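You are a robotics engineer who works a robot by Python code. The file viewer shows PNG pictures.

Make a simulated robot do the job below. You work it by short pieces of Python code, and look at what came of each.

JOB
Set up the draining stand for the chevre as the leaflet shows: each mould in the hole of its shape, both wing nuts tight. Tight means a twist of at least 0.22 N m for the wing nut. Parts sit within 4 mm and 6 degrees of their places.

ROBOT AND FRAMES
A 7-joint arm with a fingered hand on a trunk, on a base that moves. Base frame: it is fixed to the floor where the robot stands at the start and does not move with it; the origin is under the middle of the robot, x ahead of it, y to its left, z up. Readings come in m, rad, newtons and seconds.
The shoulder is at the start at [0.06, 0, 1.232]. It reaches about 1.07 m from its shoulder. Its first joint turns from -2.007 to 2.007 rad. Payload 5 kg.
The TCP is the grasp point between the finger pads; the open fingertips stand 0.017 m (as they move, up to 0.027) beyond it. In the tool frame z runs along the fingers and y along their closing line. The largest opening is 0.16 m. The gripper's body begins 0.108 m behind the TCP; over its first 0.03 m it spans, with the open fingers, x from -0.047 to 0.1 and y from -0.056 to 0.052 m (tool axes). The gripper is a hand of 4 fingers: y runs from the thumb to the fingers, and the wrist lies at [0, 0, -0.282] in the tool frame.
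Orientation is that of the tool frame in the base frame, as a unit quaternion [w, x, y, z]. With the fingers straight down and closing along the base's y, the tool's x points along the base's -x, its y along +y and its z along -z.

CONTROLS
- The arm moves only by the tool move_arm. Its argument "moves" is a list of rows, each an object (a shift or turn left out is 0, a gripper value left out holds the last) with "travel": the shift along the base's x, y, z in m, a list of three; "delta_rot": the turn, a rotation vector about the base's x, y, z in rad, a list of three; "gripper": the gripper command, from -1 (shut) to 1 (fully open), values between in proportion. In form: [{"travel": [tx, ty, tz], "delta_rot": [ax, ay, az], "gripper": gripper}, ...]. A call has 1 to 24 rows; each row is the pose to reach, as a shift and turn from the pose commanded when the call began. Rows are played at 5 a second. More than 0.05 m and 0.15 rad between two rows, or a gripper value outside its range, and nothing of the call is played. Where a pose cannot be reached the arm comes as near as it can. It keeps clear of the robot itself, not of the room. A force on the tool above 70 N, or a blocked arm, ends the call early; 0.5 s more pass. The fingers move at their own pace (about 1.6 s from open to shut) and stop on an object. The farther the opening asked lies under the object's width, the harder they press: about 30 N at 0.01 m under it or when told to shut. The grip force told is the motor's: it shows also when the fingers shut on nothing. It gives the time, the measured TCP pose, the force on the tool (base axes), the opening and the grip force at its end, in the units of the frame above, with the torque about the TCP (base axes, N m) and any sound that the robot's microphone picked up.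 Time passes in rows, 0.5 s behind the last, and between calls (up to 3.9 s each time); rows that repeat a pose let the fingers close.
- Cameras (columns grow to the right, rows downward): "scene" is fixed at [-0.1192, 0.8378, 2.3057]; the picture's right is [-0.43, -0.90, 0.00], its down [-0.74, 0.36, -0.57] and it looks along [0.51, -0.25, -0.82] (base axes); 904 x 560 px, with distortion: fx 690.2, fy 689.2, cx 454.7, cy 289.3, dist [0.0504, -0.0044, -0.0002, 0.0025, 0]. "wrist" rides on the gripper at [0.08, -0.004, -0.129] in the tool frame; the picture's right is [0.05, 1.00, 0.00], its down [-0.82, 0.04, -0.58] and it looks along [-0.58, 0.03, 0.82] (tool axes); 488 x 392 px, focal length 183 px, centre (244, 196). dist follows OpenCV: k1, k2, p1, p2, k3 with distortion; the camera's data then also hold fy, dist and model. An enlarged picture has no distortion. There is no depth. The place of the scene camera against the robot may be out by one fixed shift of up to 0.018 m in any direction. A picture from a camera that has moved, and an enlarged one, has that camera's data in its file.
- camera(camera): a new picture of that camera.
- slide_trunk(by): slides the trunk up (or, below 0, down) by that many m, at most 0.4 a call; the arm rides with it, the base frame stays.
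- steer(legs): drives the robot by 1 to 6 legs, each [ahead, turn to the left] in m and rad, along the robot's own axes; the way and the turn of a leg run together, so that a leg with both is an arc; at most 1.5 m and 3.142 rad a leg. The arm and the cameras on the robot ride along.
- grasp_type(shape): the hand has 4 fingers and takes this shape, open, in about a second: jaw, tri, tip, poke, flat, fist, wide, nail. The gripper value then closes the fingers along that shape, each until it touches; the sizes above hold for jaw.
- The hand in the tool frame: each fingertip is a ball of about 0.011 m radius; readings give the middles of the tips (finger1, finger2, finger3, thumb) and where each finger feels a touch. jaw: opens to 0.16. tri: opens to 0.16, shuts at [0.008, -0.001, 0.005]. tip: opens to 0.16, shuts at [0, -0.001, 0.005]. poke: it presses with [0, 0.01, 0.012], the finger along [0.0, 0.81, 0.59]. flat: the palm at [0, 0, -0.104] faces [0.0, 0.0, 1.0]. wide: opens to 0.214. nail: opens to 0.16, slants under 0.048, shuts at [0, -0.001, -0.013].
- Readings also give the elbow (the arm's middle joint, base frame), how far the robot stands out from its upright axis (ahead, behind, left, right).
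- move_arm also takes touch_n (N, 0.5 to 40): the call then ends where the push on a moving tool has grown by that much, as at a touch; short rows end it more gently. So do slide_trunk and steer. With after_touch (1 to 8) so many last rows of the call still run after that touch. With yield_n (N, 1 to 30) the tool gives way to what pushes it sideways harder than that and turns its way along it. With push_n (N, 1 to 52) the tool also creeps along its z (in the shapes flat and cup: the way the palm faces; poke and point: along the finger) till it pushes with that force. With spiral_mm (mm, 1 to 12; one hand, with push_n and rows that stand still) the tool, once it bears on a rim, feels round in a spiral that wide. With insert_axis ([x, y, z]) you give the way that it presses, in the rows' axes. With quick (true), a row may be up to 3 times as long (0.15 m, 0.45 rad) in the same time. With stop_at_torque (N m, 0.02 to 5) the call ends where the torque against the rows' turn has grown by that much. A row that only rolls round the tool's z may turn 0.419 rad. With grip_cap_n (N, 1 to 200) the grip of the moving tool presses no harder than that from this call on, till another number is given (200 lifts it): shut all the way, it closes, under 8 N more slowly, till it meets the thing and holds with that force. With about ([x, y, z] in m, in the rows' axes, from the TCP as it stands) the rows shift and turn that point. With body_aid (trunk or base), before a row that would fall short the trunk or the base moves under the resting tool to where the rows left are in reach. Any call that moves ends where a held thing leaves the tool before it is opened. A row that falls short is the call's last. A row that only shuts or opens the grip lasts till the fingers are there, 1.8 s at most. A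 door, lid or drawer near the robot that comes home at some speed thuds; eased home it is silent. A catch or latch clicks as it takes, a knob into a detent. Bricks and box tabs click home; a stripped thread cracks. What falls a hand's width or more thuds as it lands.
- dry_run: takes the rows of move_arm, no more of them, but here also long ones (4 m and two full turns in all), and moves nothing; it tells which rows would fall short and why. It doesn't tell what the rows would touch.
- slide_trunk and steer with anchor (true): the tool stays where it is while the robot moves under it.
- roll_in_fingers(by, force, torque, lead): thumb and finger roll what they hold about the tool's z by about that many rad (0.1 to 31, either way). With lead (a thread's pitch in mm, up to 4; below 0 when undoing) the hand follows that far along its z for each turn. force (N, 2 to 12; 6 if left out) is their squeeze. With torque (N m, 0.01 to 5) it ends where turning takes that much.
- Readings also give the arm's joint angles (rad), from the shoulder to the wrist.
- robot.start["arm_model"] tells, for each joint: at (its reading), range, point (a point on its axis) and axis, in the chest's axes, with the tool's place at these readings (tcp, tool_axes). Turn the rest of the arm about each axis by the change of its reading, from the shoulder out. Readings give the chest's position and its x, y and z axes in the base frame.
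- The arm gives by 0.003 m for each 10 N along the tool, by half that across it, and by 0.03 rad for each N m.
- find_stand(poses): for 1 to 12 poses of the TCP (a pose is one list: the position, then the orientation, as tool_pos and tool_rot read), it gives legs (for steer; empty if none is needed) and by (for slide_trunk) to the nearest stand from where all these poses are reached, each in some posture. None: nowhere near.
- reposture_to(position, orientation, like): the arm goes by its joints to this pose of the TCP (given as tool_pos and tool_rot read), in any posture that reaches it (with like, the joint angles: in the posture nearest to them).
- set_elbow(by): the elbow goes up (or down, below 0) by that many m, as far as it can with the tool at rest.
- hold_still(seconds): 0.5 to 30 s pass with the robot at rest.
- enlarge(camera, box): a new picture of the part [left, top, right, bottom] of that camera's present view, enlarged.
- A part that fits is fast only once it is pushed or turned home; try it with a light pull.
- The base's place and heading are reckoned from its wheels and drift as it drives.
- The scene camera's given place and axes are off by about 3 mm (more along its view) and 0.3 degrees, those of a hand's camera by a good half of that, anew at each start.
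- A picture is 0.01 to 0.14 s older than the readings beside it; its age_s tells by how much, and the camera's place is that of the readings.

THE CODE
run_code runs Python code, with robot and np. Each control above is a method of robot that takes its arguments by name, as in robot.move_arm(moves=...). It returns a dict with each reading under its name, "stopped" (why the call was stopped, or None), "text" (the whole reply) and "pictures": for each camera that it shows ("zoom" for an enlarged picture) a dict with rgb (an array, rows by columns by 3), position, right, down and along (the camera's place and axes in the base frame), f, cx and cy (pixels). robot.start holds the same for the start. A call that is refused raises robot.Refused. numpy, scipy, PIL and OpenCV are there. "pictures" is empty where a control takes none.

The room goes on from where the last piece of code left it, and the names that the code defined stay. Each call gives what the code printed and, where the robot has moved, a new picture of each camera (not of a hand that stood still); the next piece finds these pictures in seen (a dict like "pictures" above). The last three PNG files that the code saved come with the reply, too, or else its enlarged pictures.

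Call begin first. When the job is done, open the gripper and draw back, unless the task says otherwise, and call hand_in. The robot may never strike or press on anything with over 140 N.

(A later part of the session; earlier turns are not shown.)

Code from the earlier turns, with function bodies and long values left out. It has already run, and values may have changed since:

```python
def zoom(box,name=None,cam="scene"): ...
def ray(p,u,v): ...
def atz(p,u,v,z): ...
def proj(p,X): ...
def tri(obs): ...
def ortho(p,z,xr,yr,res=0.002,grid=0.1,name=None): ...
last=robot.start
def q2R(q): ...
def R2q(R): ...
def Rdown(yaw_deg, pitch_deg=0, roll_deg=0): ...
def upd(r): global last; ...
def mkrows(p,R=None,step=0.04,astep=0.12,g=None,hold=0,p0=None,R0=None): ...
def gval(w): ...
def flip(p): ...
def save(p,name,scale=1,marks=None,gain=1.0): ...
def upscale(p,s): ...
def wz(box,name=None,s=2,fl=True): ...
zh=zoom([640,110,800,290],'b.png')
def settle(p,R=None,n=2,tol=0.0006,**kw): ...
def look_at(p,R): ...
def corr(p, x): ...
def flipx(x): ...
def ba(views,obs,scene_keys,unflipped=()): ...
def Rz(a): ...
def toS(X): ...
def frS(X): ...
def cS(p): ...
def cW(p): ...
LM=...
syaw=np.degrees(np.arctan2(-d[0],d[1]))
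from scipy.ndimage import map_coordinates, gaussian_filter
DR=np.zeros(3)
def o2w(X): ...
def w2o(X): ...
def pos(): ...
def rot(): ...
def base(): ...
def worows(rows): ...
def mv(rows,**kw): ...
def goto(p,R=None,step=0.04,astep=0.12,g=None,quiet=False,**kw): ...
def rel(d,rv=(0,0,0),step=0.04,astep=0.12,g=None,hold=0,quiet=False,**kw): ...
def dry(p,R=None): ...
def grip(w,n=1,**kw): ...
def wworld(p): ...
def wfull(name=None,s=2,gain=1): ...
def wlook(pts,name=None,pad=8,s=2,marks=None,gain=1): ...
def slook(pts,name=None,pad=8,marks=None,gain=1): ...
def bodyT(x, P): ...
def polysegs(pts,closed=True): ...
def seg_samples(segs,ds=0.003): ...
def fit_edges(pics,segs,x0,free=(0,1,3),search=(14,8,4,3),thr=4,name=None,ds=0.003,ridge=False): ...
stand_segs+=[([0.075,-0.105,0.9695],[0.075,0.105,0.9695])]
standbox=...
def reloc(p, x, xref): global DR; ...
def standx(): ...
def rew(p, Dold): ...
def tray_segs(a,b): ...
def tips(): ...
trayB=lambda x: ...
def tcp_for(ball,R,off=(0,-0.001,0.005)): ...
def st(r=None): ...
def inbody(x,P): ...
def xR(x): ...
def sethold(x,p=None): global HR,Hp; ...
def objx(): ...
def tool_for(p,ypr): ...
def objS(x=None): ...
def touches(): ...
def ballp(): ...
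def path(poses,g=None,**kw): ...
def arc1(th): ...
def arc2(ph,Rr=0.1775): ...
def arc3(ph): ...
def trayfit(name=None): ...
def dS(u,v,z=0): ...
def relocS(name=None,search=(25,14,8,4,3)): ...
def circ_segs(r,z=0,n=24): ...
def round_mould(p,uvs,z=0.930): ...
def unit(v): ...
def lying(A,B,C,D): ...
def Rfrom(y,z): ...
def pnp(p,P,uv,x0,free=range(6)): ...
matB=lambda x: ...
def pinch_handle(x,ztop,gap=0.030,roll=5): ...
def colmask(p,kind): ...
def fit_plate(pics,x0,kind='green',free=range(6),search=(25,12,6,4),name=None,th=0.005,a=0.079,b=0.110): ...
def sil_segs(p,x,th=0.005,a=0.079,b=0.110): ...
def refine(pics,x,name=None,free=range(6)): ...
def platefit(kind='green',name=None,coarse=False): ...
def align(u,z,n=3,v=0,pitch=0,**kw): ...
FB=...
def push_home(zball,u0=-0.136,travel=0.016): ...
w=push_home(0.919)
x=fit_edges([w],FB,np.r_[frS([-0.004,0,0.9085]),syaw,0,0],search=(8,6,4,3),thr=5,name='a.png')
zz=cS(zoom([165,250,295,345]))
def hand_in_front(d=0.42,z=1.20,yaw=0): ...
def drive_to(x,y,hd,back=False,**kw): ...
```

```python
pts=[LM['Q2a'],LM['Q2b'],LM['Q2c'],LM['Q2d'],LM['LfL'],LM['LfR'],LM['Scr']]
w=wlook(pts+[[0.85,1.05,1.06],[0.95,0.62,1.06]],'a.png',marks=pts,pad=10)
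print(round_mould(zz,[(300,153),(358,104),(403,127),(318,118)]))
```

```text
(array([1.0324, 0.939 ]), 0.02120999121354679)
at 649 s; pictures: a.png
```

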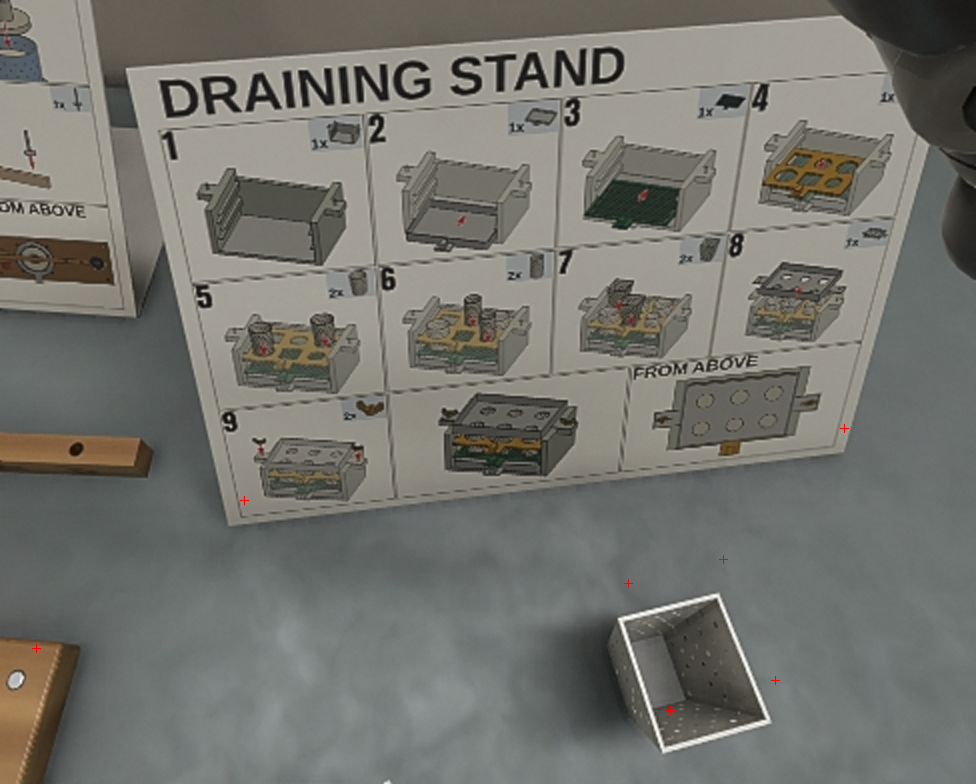

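```python
x=pnp(w,pts,[(719,593),(771,722),(664,752),(618,619),(228,526),(844,451),(16,679)],np.zeros(6),free=(0,1,3))
D0=DR.copy();reloc(w,x,np.zeros(6));w=rew(w,D0)
print('leaflet top left',tri([(w,126,68),(zz,46,359)]))
z2_=cS(zoom([255,205,385,300]))
LT=tri([(w,126,68),(zz,46,359)])[0];print('top right',atz(z2_,499,4,LT[2]))
for uv in[(0,330),(300,185)]:print('table back',atz(zz,*uv,0.85))
print(base())
upd(robot.grasp_type(shape='jaw'));grip(0.08)
dry([0.92,0.80,1.20],Rdown(60,-10))
look_at([0.92,0.80,1.20],Rdown(60,-10))
h1=wfull('a.png',gain=1.3)
```

```text
pnp [-0.0194  0.0066  0.     -0.1971  0.      0.    ] 3.0
DR [ 0.0316 -0.0003 -0.2447]
leaflet top left (array([0.8322, 1.0431, 1.1159]), [0.0002465965841087988, 0.0002465965841087832])
top right [0.9525 0.6413 1.1159]
table back [1.0694 1.1043 0.85  ]
table back [1.0882 0.971  0.85  ]
[0.2848 0.8297 7.261 ]
t 652.4 pos [0.6993 0.8861 1.216 ] S [0.1092 0.88  ] ypr [ 7.3  0.  -0.2] Fs [0. 0. 0.] Ms [-0.02 -0.02  0.02] gap 0.0776 gf 0.1  
dry: every row is in reach
t 654.9 pos [0.9175 0.7979 1.1998] S [0.3165 0.7684] ypr [59.9  9.9  0. ] Fs [ 0.  -0.3 -0.8] Ms [-0.   -0.03  0.01] gap 0.0794 gf 0.1
at 655 s; pictures: scene, wrist, a.png
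```

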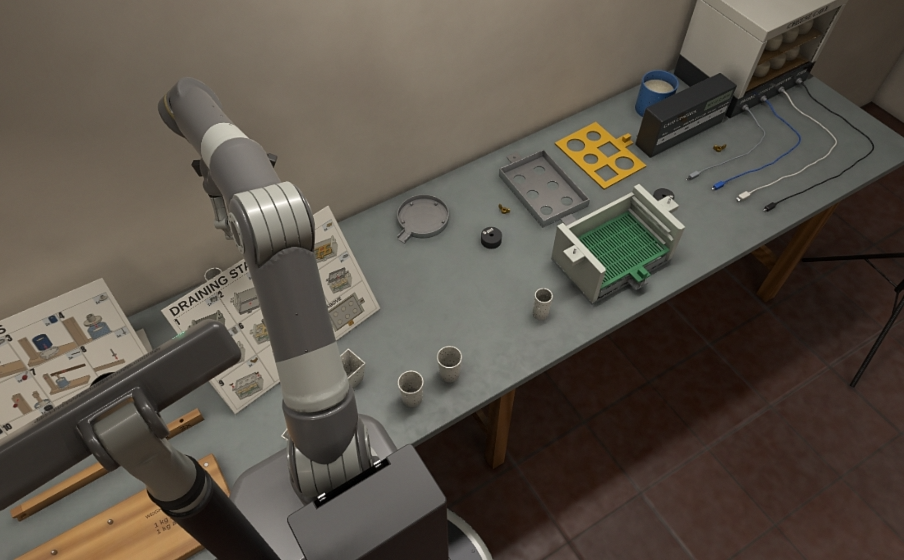

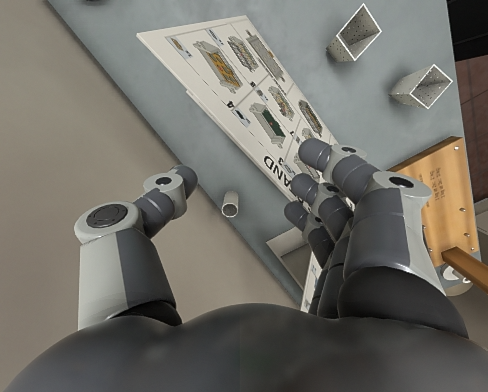

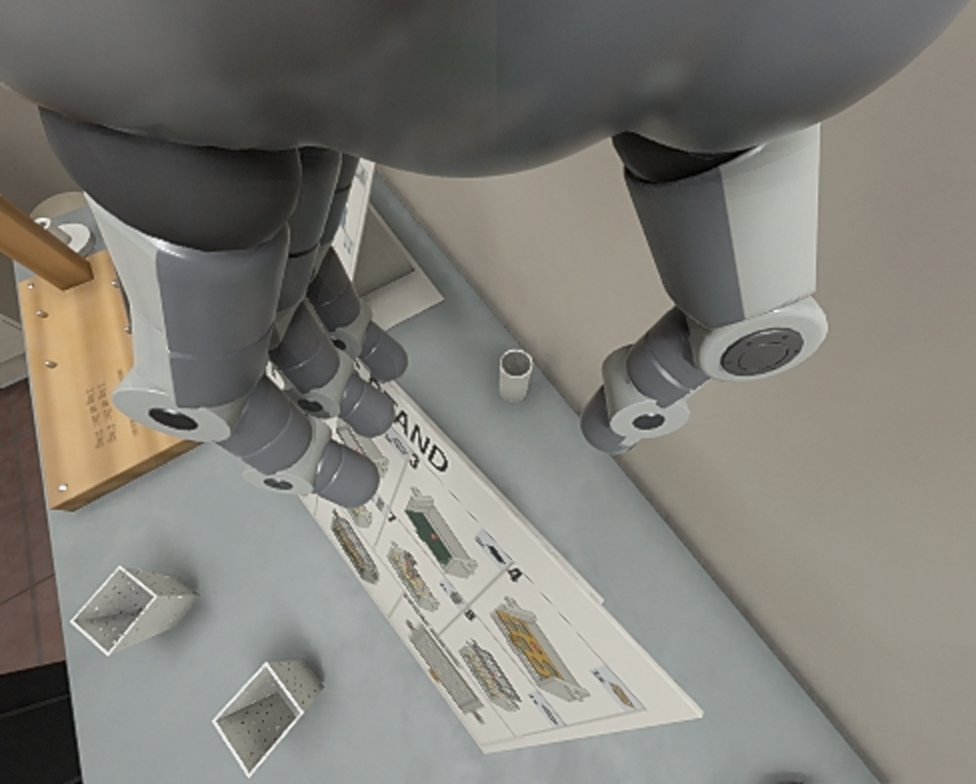

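```python
h2=wlook([[1.03,0.94,0.93],[0.9,0.94,0.85],[1.1,0.94,0.85],[1.0,0.7,0.85],[1.0,1.1,0.85]],'a.png',gain=1.2)
print('rear leg',atz(h1,604,602,0.85),'top',atz(h1,703,713,1.116),'edge',atz(h1,622,458,0.85),atz(h1,868,783,0.85),atz(h1,500,325,0.85))
hz=slook([pos(),pos()+[0,0,0.3]],'b.png',pad=55,gain=1.4)
print(last['elbow'])
```

```text
rear leg [0.9921 0.6539 0.85  ] top [0.9533 0.6445 1.116 ] edge [1.1125 0.784  0.85  ] [1.1324 0.409  0.85  ] [1.0683 1.0547 0.85  ]
[0.5274, 0.7983, 1.5548]
at 655 s; pictures: a.png, b.png
```

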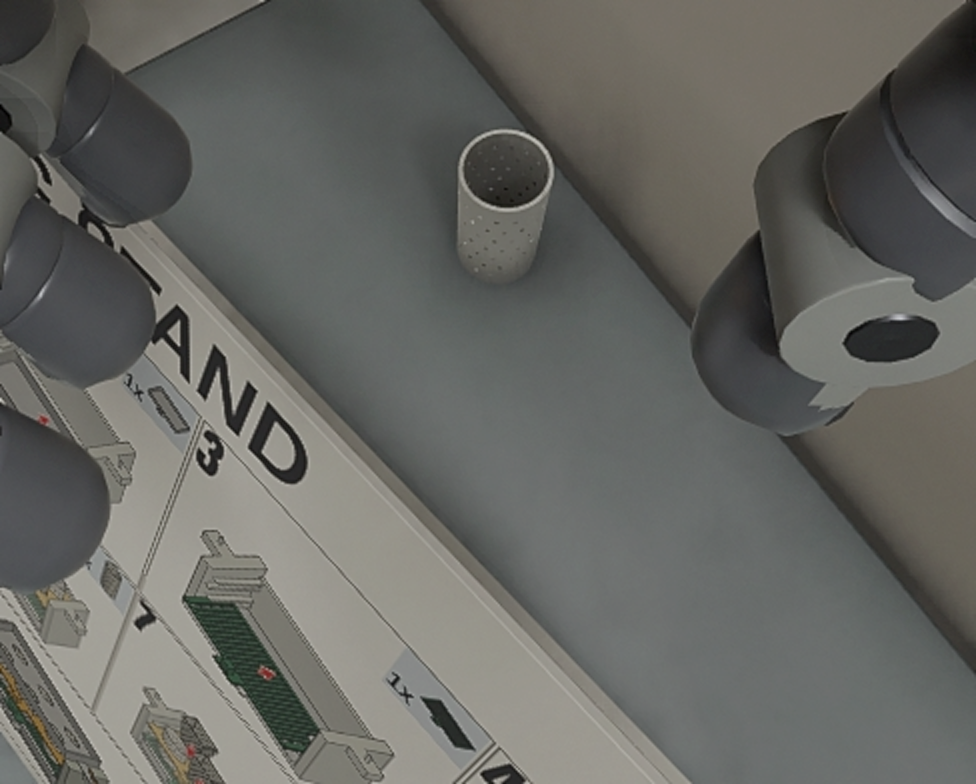

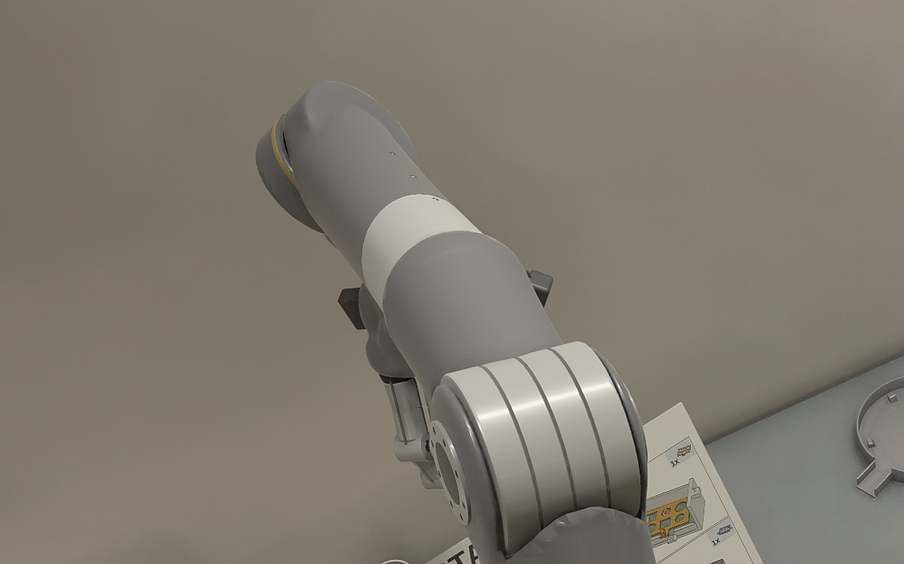

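```python
def intool(p,tp,tR):
    q=dict(p);q['position']=tR.inv().apply(p['position']-tp)
    for k in('right','down','along'):q[k]=tR.inv().apply(p[k])
    return q
qa=intool(cS(zh),np.array([0.4988,-0.0465,1.1472]),Rdown(5.8));qb=intool(hz,pos(),rot())
print('fin',tri([(qa,405,183),(qb,349,305)]),tri([(qa,413,164),(qb,341,291)]))
print('cam',tri([(qa,580,337),(qb,541,283)]))
print('r2',round_mould(h2,[(458,168),(505,128),(554,170),(505,211)]))
print('table edge',atz(h2,420,0,0.85),atz(h2,680,318,0.85),atz(h2,975,700,0.85))
print('rear leg line',atz(h2,340,400,0.85),atz(h2,690,783,0.85))
```

```text
fin (array([-0.045 ,  0.0203, -0.1652]), [0.00025069393656173693, 0.00025069393656161295]) (array([-0.0507,  0.0114, -0.1719]), [0.00011285300152073104, 0.00011285300152078373])
cam (array([ 0.0992,  0.0052, -0.1536]), [0.003768936265600389, 0.0037689362656001895])
r2 (array([1.0301, 0.9422]), 0.021234537440871823)
table edge [1.0674 1.1008 0.85  ] [1.0921 0.8663 0.85  ] [1.1073 0.6622 0.85  ]
rear leg line [0.9244 0.9053 0.85  ] [0.9827 0.6908 0.85  ]
at 655 s; pictures: none, as the robot has not moved
```

```python
upd(robot.grasp_type(shape='tip'));grip(0.066)
Rg=Rdown(10,6,1.5);ball=np.array([1.030,0.942,0.917]);pg=tcp_for(ball,Rg)
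goto([0.97,0.92,1.20],Rg,quiet=True)
dry(pg,Rg)
goto(pg+[0,0,0.23],Rg,step=0.015,touch_n=4,quiet=True);settle(pg+[0,0,0.23],Rg);print(last['elbow'])
h3=wfull('a.png',gain=1.3)
h4=wlook([ball+[0.07,0.07,0],ball-[0.07,0.07,0]],'b.png',marks=[[1.030,0.942,0.93]],gain=1.3)
```

```text
t 658.2 pos [0.9177 0.7978 1.1997] S [0.3167 0.7683] ypr [59.9  9.9  0. ] Fs [-0.1 -0.1  0.1] Ms [ 0.01  0.03 -0.03] gap 0.0661 gf 0.1  
dry: every row is in reach
t 665.1 pos [1.0318 0.9441 1.1516] S [0.446  0.9012] ypr [ 9.9 -5.3  1.4] Fs [ 0.6 -0.5  0.5] Ms [0.   0.   0.01] gap 0.0661 gf 0.1  
[0.5899, 0.8427, 1.4999]
at 665 s; pictures: scene, wrist, a.png, b.png
```

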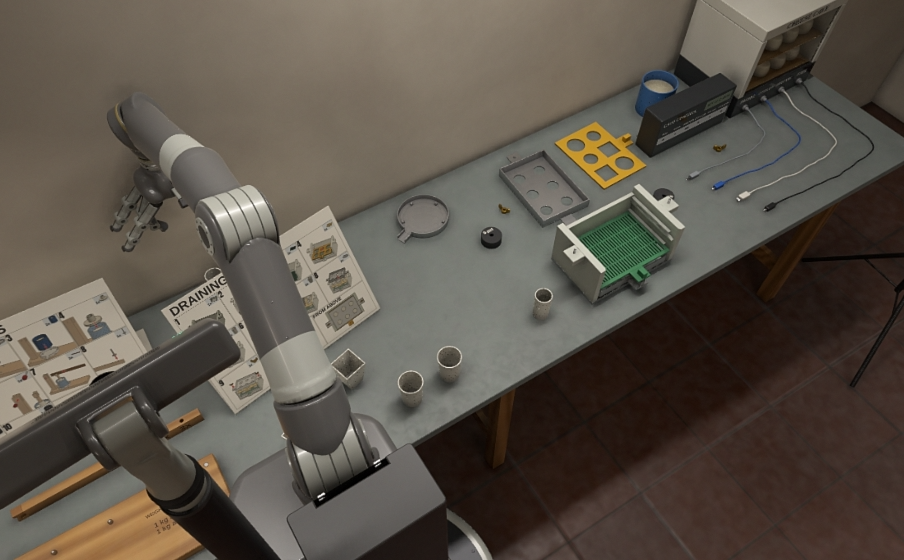

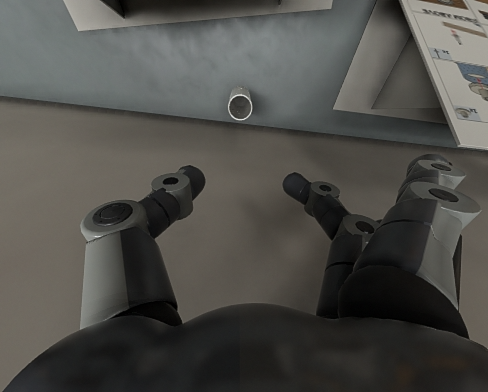

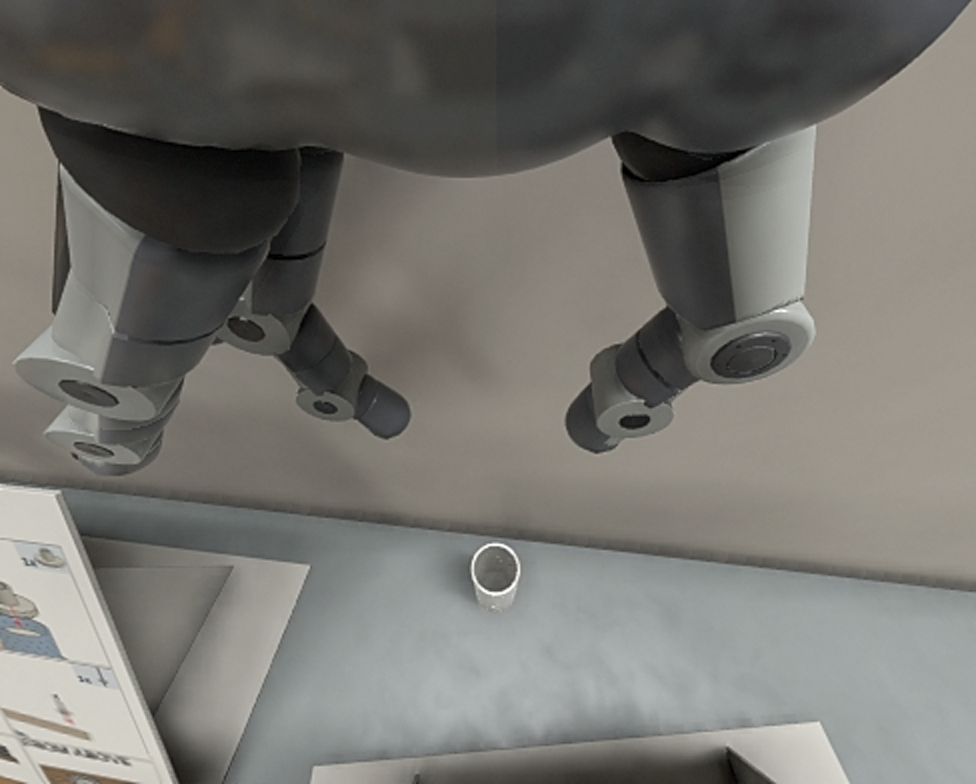

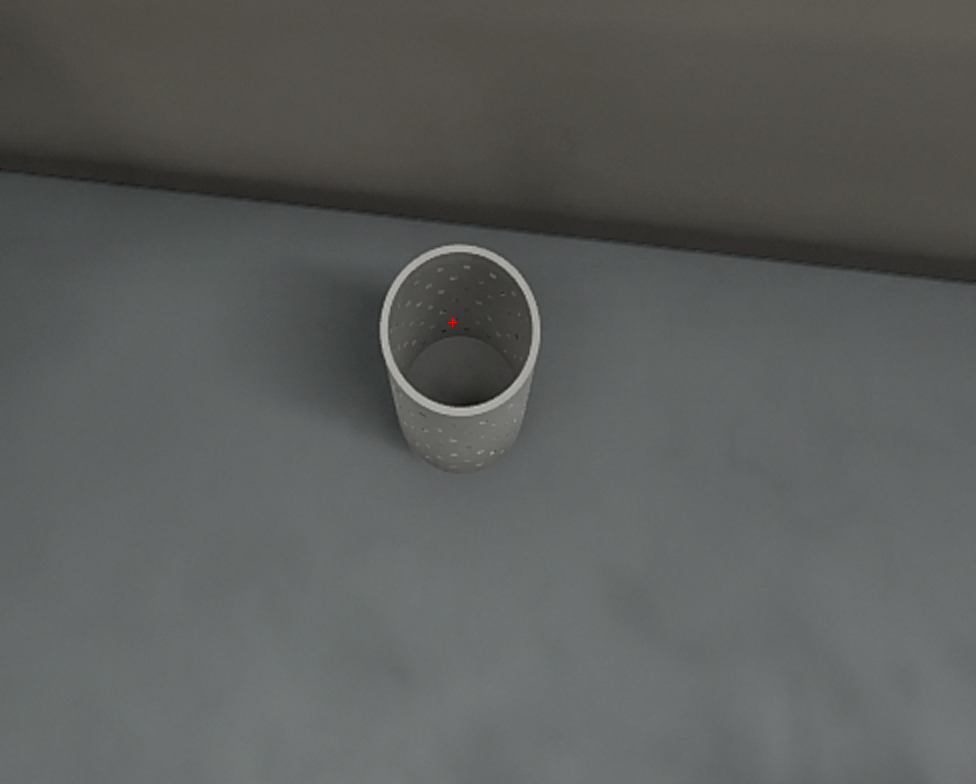

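```python
c,r_=round_mould(h4,[(380,328),(461,244),(541,330),(460,416)]);print(c,r_)
print('leaflet2 foot',atz(h3,309,566,0.85),'top',atz(h3,57,490,1.116),'leaflet1 foot',atz(h3,313,768,0.852),atz(h3,819,722,0.852),'prop',atz(h3,727,747,0.852),atz(h3,417,775,0.852))
print('edge',atz(h4,0,170,0.85),atz(h4,975,283,0.85))
ball=np.r_[c,0.917];pg=tcp_for(ball,Rg)
r=goto(pg+[0,0,0.14],Rg,step=0.005,touch_n=3);print(last['elbow'])
if not r['stopped']:
    r=goto(pg+[0,0,0.04],Rg,step=0.005,touch_n=3);print(last['elbow'])
h3=wfull('a.png',gain=1.3)
```

```text
[1.0295 0.9398] 0.021200725891763222
leaflet2 foot [1.0075 1.1425 0.85  ] top [0.968  1.1353 1.116 ] leaflet1 foot [0.8701 1.0557 0.852 ] [0.9926 0.653  0.852 ] prop [0.9589 0.7307 0.852 ] [0.8857 0.9725 0.852 ]
edge [1.0649 1.1153 0.85  ] [1.1017 0.7813 0.85  ]
t 669.1 pos [1.0269 0.9409 1.0588] S [0.4409 0.8986] ypr [ 9.9 -6.1  1.5] Fs [-0.3 -0.4 -0.9] Ms [ 0.02 -0.01  0.01] gap 0.0661 gf 0.1  
[0.6082, 0.8364, 1.4854]
t 673.6 pos [1.0291 0.9396 0.9647] S [0.4429 0.8971] ypr [10.4 -6.1  1.4] Fs [ 0.2 -0.7  0.7] Ms [0.01 0.01 0.  ] gap 0.0661 gf 0.0  
[0.6396, 0.8369, 1.4446]
at 674 s; pictures: scene, wrist, a.png
```

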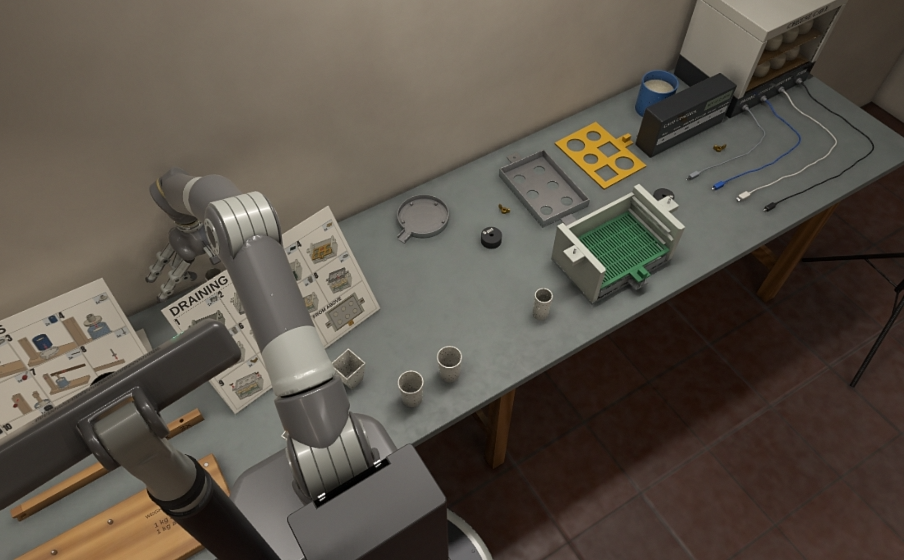

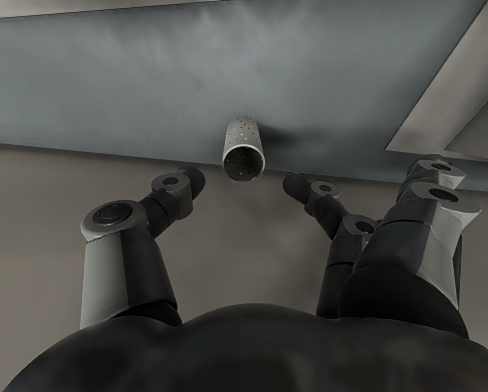

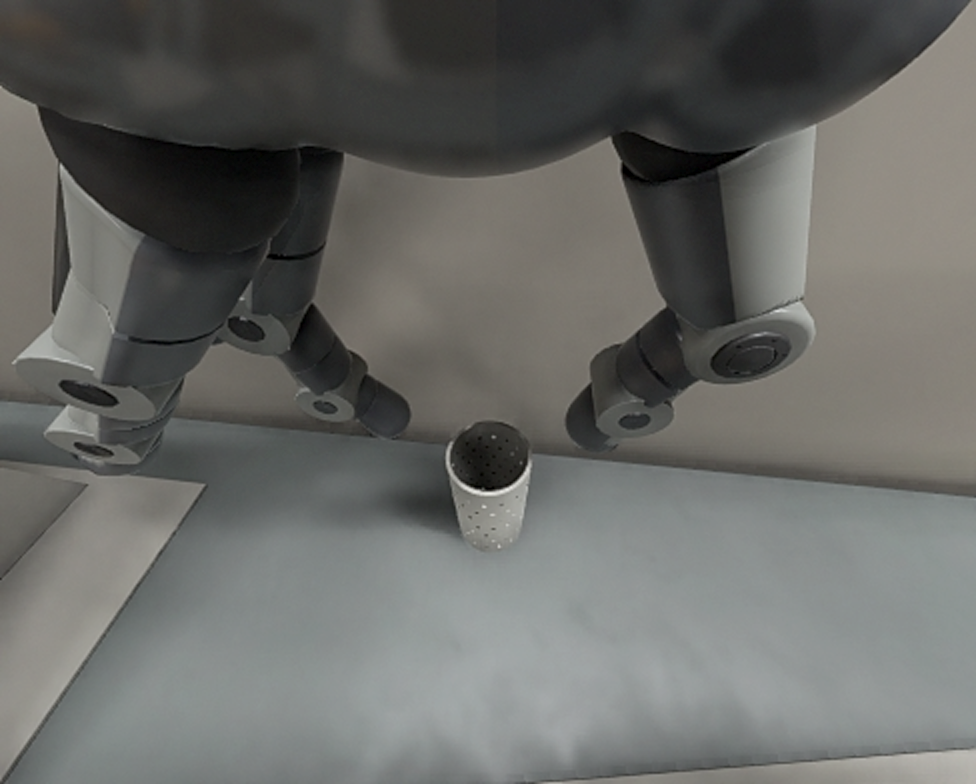

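```python
r=goto(pg,Rg,step=0.004,touch_n=3);settle(pg,Rg);print(ballp(),ball)
grip(0.05,grip_cap_n=8);grip(0.0,n=4,grip_cap_n=8)
sethold(np.r_[c,0.85,0,0,0])
rel([0,0,0.03],step=0.005)
wfull('a.png',gain=1.3)
if 0.034<last['finger_gap']<0.046:
    rel([0,0,0.10],step=0.005,touch_n=4);rel([-0.005,0,0.10],step=0.005,touch_n=4);rel([-0.01,0,0.10],step=0.01,touch_n=4)
print(objx())
```

```text
t 676.3 pos [1.0289 0.9404 0.9214] S [0.4428 0.8979] ypr [ 9.9 -6.   1.5] Fs [ 0.9 -0.8 -0.1] Ms [ 0.01 -0.   -0.01] gap 0.0661 gf 0.1  
t 677.4 pos [1.0291 0.9407 0.9222] S [0.4431 0.8982] ypr [ 9.9 -6.   1.5] Fs [-0.6  0.2  0.6] Ms [-0.   -0.03 -0.01] gap 0.0661 gf 0.0  
[1.0298 0.9399 0.9172] [1.0295 0.9398 0.917 ]
t 678.7 pos [1.0292 0.9405 0.9221] S [0.4431 0.8979] ypr [ 9.9 -6.   1.5] Fs [-0.1 -0.3 -0.2] Ms [-0.01  0.01  0.02] gap 0.0497 gf 0.0  
t 680.5 pos [1.0292 0.9405 0.9221] S [0.4431 0.8979] ypr [ 9.9 -6.   1.5] Fs [0.  0.1 0.2] Ms [-0.01  0.03  0.02] gap 0.0372 gf 8.4  {'touch': [None, [-0.0008, 0.0207, 0.0064], None, [0.0008, -0.0215, 0.0036]]}
hold [ 0.0074 -0.0027  0.0717] [-10.1    5.65  -2.56]
t 682.2 pos [1.0293 0.9412 0.9525] S [0.4433 0.8986] ypr [ 9.9 -6.1  1.5] Fs [ 0.6 -0.6  0.2] Ms [-0.01  0.    0.  ] gap 0.0372 gf 8.1  {'touch': [None, [-0.0013, 0.0208, 0.006], None, [0.0, -0.0209, 0.0039]]}
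t 686.6 pos [1.0295 0.9424 1.0543] S [0.4437 0.8998] ypr [ 9.9 -6.1  1.5] Fs [1.  0.5 0.7] Ms [ 0.01  0.03 -0.02] gap 0.0372 gf 7.8  {'touch': [None, [-0.0011, 0.0205, 0.0053], None, [0.0009, -0.0214, 0.0042]]}
t 691.2 pos [1.0256 0.9409 1.1518] S [0.4396 0.8987] ypr [ 9.9 -6.1  1.5] Fs [ 0.4 -0.7 -0.5] Ms [-0.   -0.01 -0.02] gap 0.0363 gf 7.9  {'touch': [None, [-0.001, 0.0192, 0.0058], None, [0.0007, -0.0214, 0.0031]]}
t 695.6 pos [1.0146 0.9427 1.2525] S [0.4289 0.9018] ypr [ 9.9 -6.   1.5] Fs [-0.4 -0.4  0.1] Ms [-0.02  0.01 -0.02] gap 0.0363 gf 7.8  {'touch': [None, [-0.0012, 0.0204, 0.006], None, [0.0013, -0.0209, 0.0047]]}
[1.015  0.942  1.1804 0.     0.     0.    ]
at 696 s; pictures: scene, wrist, a.png
```

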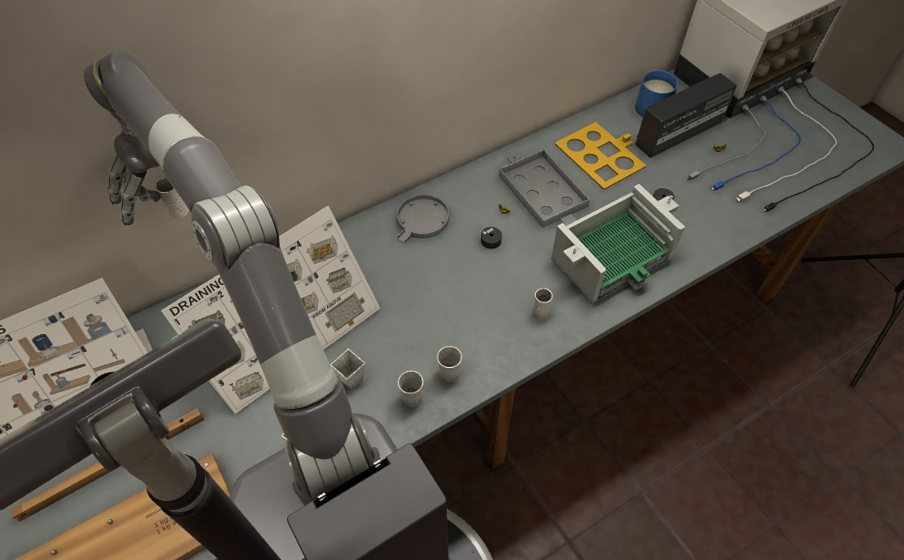

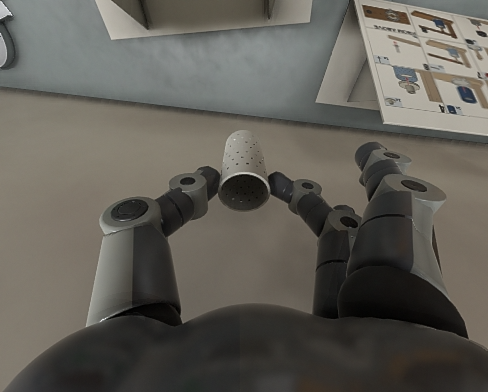

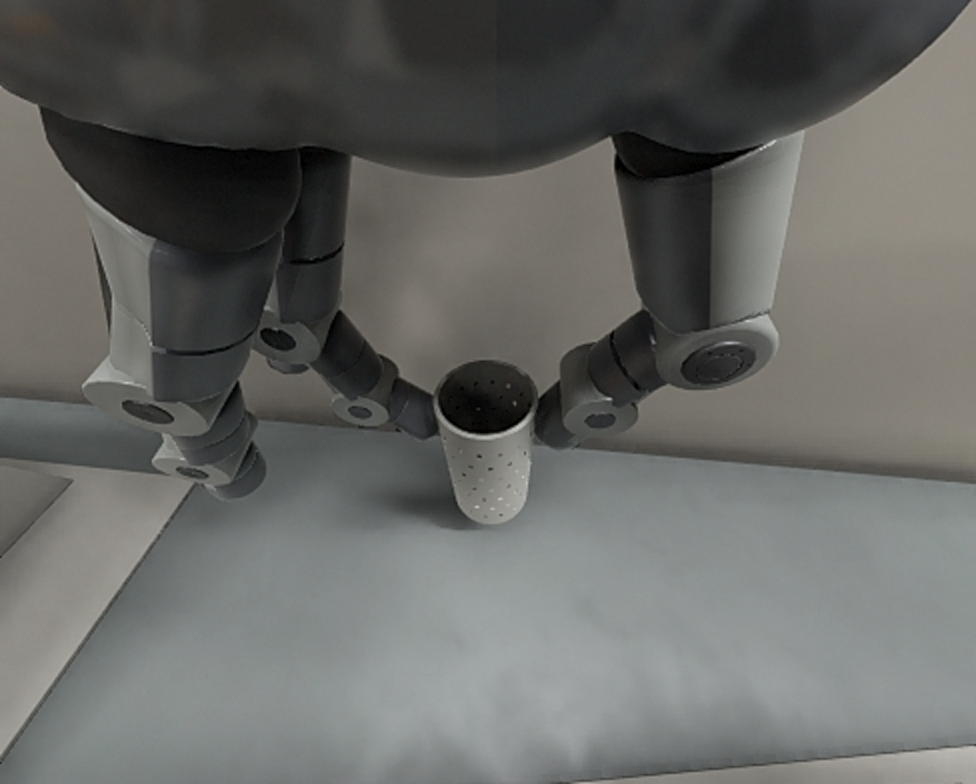

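```python
p,R=tool_for([0.73,0.40,1.18],[0,0,0]);goto([0.80,0.75,1.255],R,step=0.025,quiet=True);goto(p,R,step=0.025)
p,R=tool_for([0.73,0.40,0.865],[0,0,0]);goto(p,R,step=0.02);print(objx())
r=rel([0,0,-0.02],step=0.001,touch_n=1.8);print(objx())
wfull('a.png',gain=1.2);
```

```text
t 702.4 pos [0.7328 0.3978 1.2536] S [0.0891 0.391 ] ypr [10.4 -6.   1.5] Fs [ 0.9 -0.4  0.3] Ms [-0.   -0.04 -0.01] gap 0.0362 gf 8.0  {'touch': [None, [-0.0011, 0.0202, 0.0059], None, [0.0005, -0.0207, 0.0036]]}
t 706.4 pos [0.7275 0.4021 0.9338] S [0.0843 0.3958] ypr [ 9.9 -5.9  1.5] Fs [ 0.3 -0.6 -0.7] Ms [ 0.01 -0.01 -0.01] gap 0.0362 gf 8.5  {'touch': [None, [-0.0008, 0.0193, 0.0058], None, [0.0006, -0.02, 0.0042]]}
[ 0.7277  0.4013  0.8617  0.0021  0.114  -0.0097]
t 710.4 pos [0.7288 0.4007 0.9221] S [0.0855 0.3942] ypr [ 9.9 -5.9  1.5] Fs [-0.5 -0.1  0.5] Ms [ 0.02  0.03 -0.03] gap 0.0362 gf 8.1 STOP: stopped in row 17: the force on the tool changed by as much as was asked; the commanded pose now lies on the row's line, as far along as the tool got {'touch': [None, [-0.0003, 0.0197, 0.0063], None, [0.0013, -0.0215, 0.0041]], 'stopped in row 17': "the force on the tool changed by as much as was asked; the commanded pose now lies on the row's line, as far along as the tool got"}
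[ 0.729   0.3999  0.85    0.0021  0.114  -0.0097]
at 710 s; pictures: scene, wrist, a.png
```

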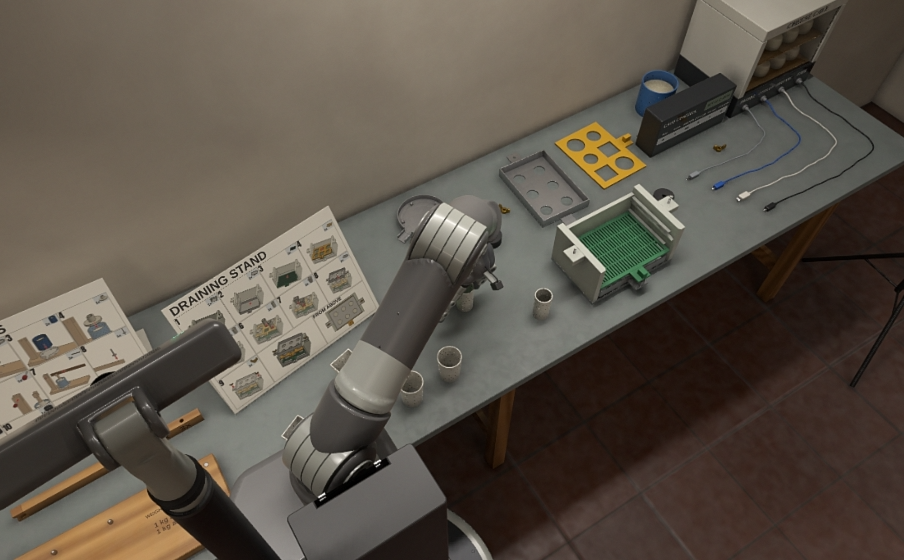

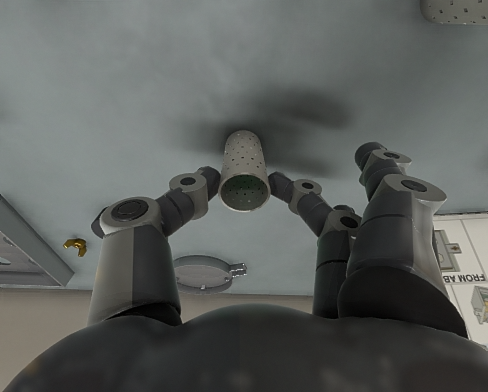

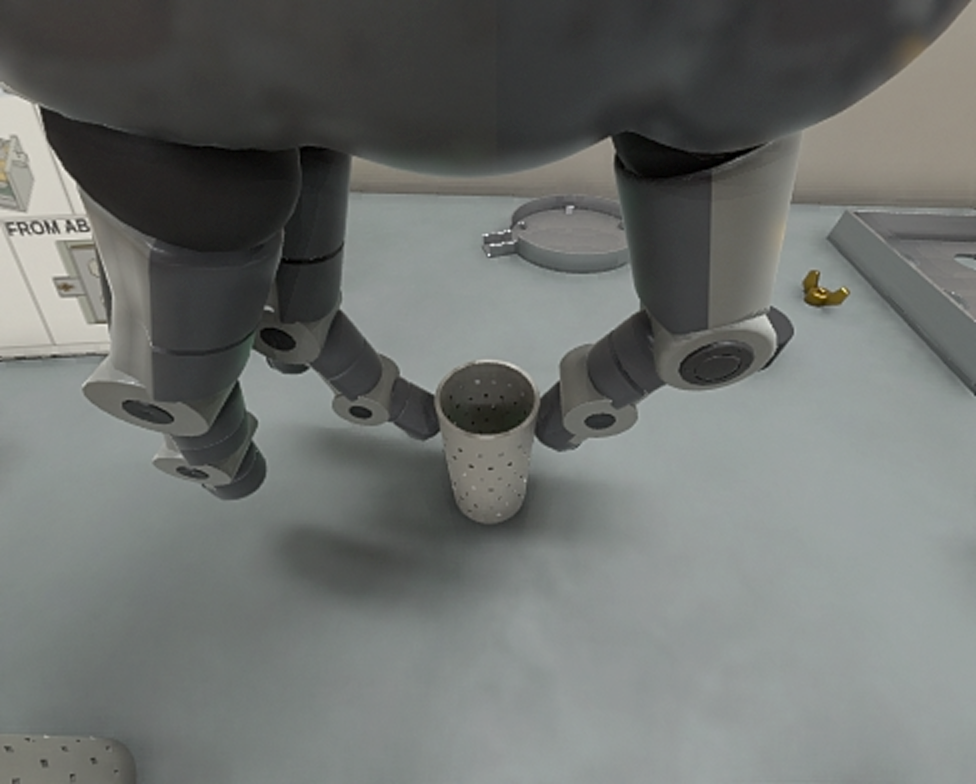

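```python
grip(0.048);grip(0.068);rel([0,0,0.06],step=0.01,quiet=True);rel([0,0,0.24],quiet=True)
upd(robot.grasp_type(shape='wide'))
hand_in_front(z=1.22)
r=upd(robot.steer(legs=[[-0.2,0]]));print(base(),r['stopped'])
drive_to(0.11,-0.23,6)
look_at(frS([-0.06,0,1.14]),Rdown(syaw,-10))
w=wlook(standbox,'a.png',pad=25,marks=standbox)
```

```text
t 711.7 pos [0.7289 0.4007 0.9218] S [0.0856 0.3942] ypr [ 9.9 -5.9  1.5] Fs [ 0.3 -0.1  0.4] Ms [-0.02  0.   -0.03] gap 0.0472 gf 0.1  
t 712.4 pos [0.7289 0.4007 0.9219] S [0.0856 0.3942] ypr [ 9.9 -5.9  1.5] Fs [-0.1 -0.1  0.1] Ms [ 0.03 -0.01 -0.01] gap 0.0672 gf 0.0  
[0.0906 0.8058 7.1464] None
base [ 0.052  -0.2124  9.0372] None [0.488, 0.302, 0.345, 0.345]
t 737.8 pos [ 0.6289 -0.0034  1.1398] S [-0.0581  0.0035] ypr [ 6.1 10.1 -0.2] Fs [-0.   0.3  0.2] Ms [ 0.02  0.03 -0.01] gap 0.2047 gf 0.1
at 738 s; pictures: scene, wrist, a.png
```

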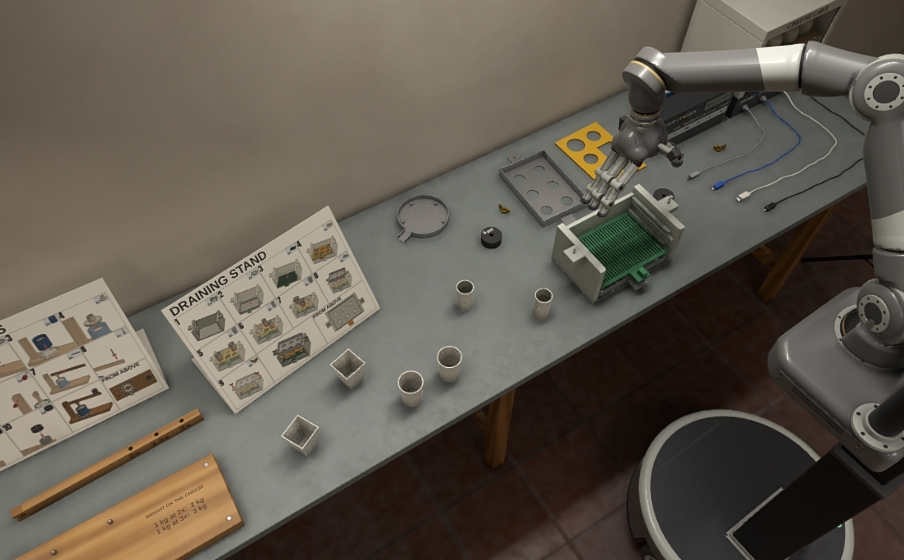

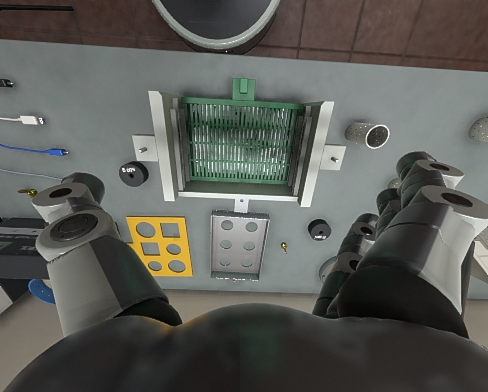

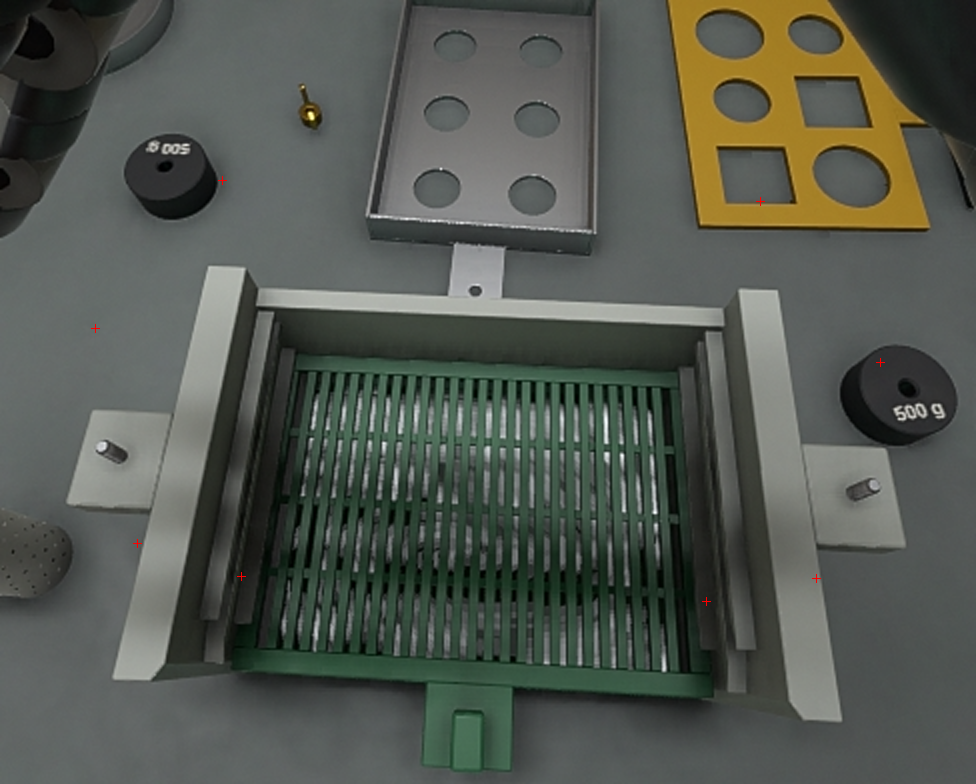

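```python
def coarse(p,segs,x0,rng=0.06,step=0.003,yaws=(-2,-1,0,1,2)):
    g=gaussian_filter(p['rgb'].astype(float).mean(-1),1.5);gy,gx=np.gradient(g);gx=gaussian_filter(gx,2);gy=gaussian_filter(gy,2)
    P,T=seg_samples(segs,0.005);best=(-1,None)
    for a in yaws:
        x=np.array(x0,float);x[3]+=a;Q=bodyT(x,P);t=proj(p,bodyT(x,P+T*1e-3))-proj(p,Q);t/=np.linalg.norm(t,axis=1)[:,None]
        for dx in np.arange(-rng,rng+1e-9,step):
            for dy in np.arange(-rng,rng+1e-9,step):
                uv=proj(p,Q+[dx,dy,0]).astype(int);ok=(uv[:,0]>=0)&(uv[:,0]<g.shape[1])&(uv[:,1]>=0)&(uv[:,1]<g.shape[0])
                u,v=uv[ok].T;s=np.sqrt(np.abs(-gx[v,u]*t[ok,1]+gy[v,u]*t[ok,0])).sum()
                if s>best[0]:best=(s,x+[dx,dy,0,0,0,0])
    return best[1]
def relocS(name=None,big=False):
    w=wlook(standbox,pad=30 if big else 12);x=standx()
    if big:x=coarse(w,stand_segs,x)
    x=fit_edges([w],stand_segs,x,search=(14,8,4,3),name=name);D0=DR.copy();reloc(w,x,standx());return rew(w,D0)
w=relocS('a.png',True);print(base())
```

```text
fit [ 0.6403 -0.0088  0.      6.2298  0.      0.    ] n 348 of 348 inl 347 med 0.47
DR [ 0.0783  0.0074 -0.1919]
[ 0.0989 -0.2047  8.9754]
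at 740 s; pictures: a.png
```

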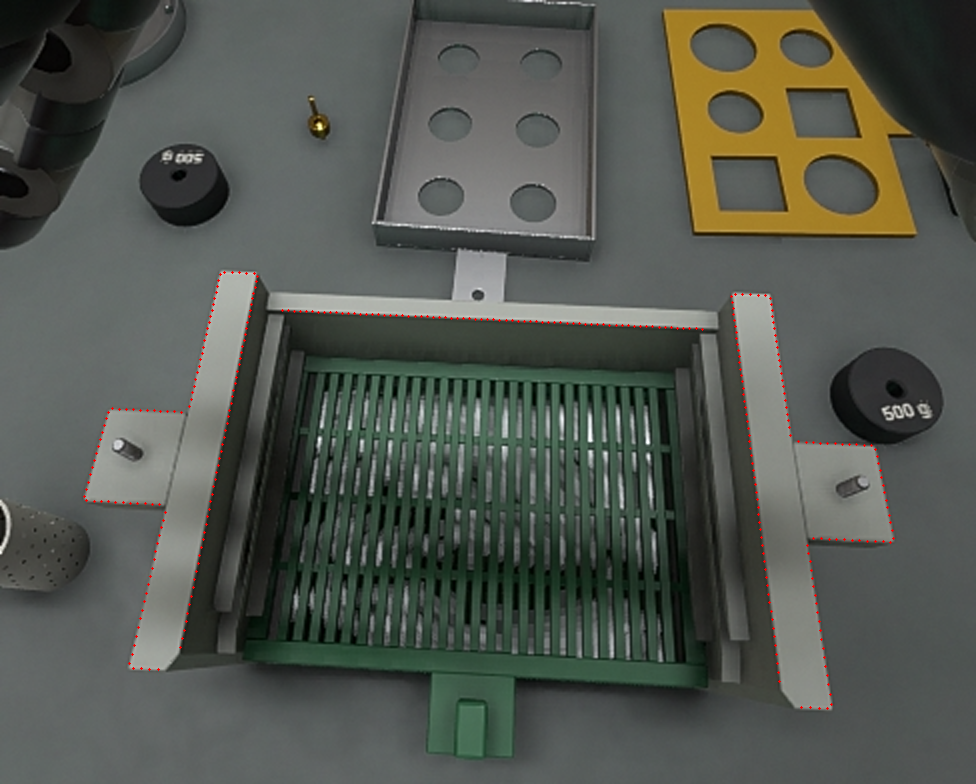

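```python
r=upd(robot.steer(legs=[[0.21,0]]));print(base(),r['stopped'])
look_at(frS([0.0,0,1.14]),Rdown(syaw,-10));w=relocS(big=True)
look_at([0.98,-0.24,1.12],Rdown(0,-10))
yb=[[0.9,-0.1,0.85],[1.15,-0.08,0.85],[1.15,-0.42,0.85],[0.93,-0.42,0.97]]
y1=wlook(yb,'a.png',gain=1.3)
look_at([1.02,-0.17,1.08],Rdown(-80,0))
y2=wlook([[0.93,-0.2,0.85],[1.15,-0.2,0.85],[1.15,-0.42,0.97],[0.93,-0.42,0.97]],'b.png',gain=1.4)
```

```text
[ 0.3025 -0.1656  9.2046] None
t 745.8 pos [ 0.6883 -0.0009  1.1368] S [ 0.0012 -0.0005] ypr [ 6.1 10.2  0.1] Fs [-0.1 -0.2  0.3] Ms [ 0.01 -0.04 -0.02] gap 0.2047 gf 0.1  
fit [0.6852 0.0017 0.     6.3172 0.     0.    ] n 348 of 348 inl 347 med 0.4
DR [ 0.0801  0.0055 -0.2265]
t 749.8 pos [ 0.9799 -0.2389  1.1233] S [ 0.2651 -0.269 ] ypr [ 0.4 10.   0.2] Fs [ 0.2 -0.2 -0.2] Ms [-0.03 -0.01  0.01] gap 0.2047 gf 0.0  
t 753.6 pos [ 1.0172 -0.1715  1.0762] S [ 0.3095 -0.206 ] ypr [-80.1  -0.5  -0.4] Fs [-0.1  0.2  0.3] Ms [ 0.04 -0.01  0.02] gap 0.2047 gf 0.1
at 754 s; pictures: scene, wrist, a.png, b.png
```

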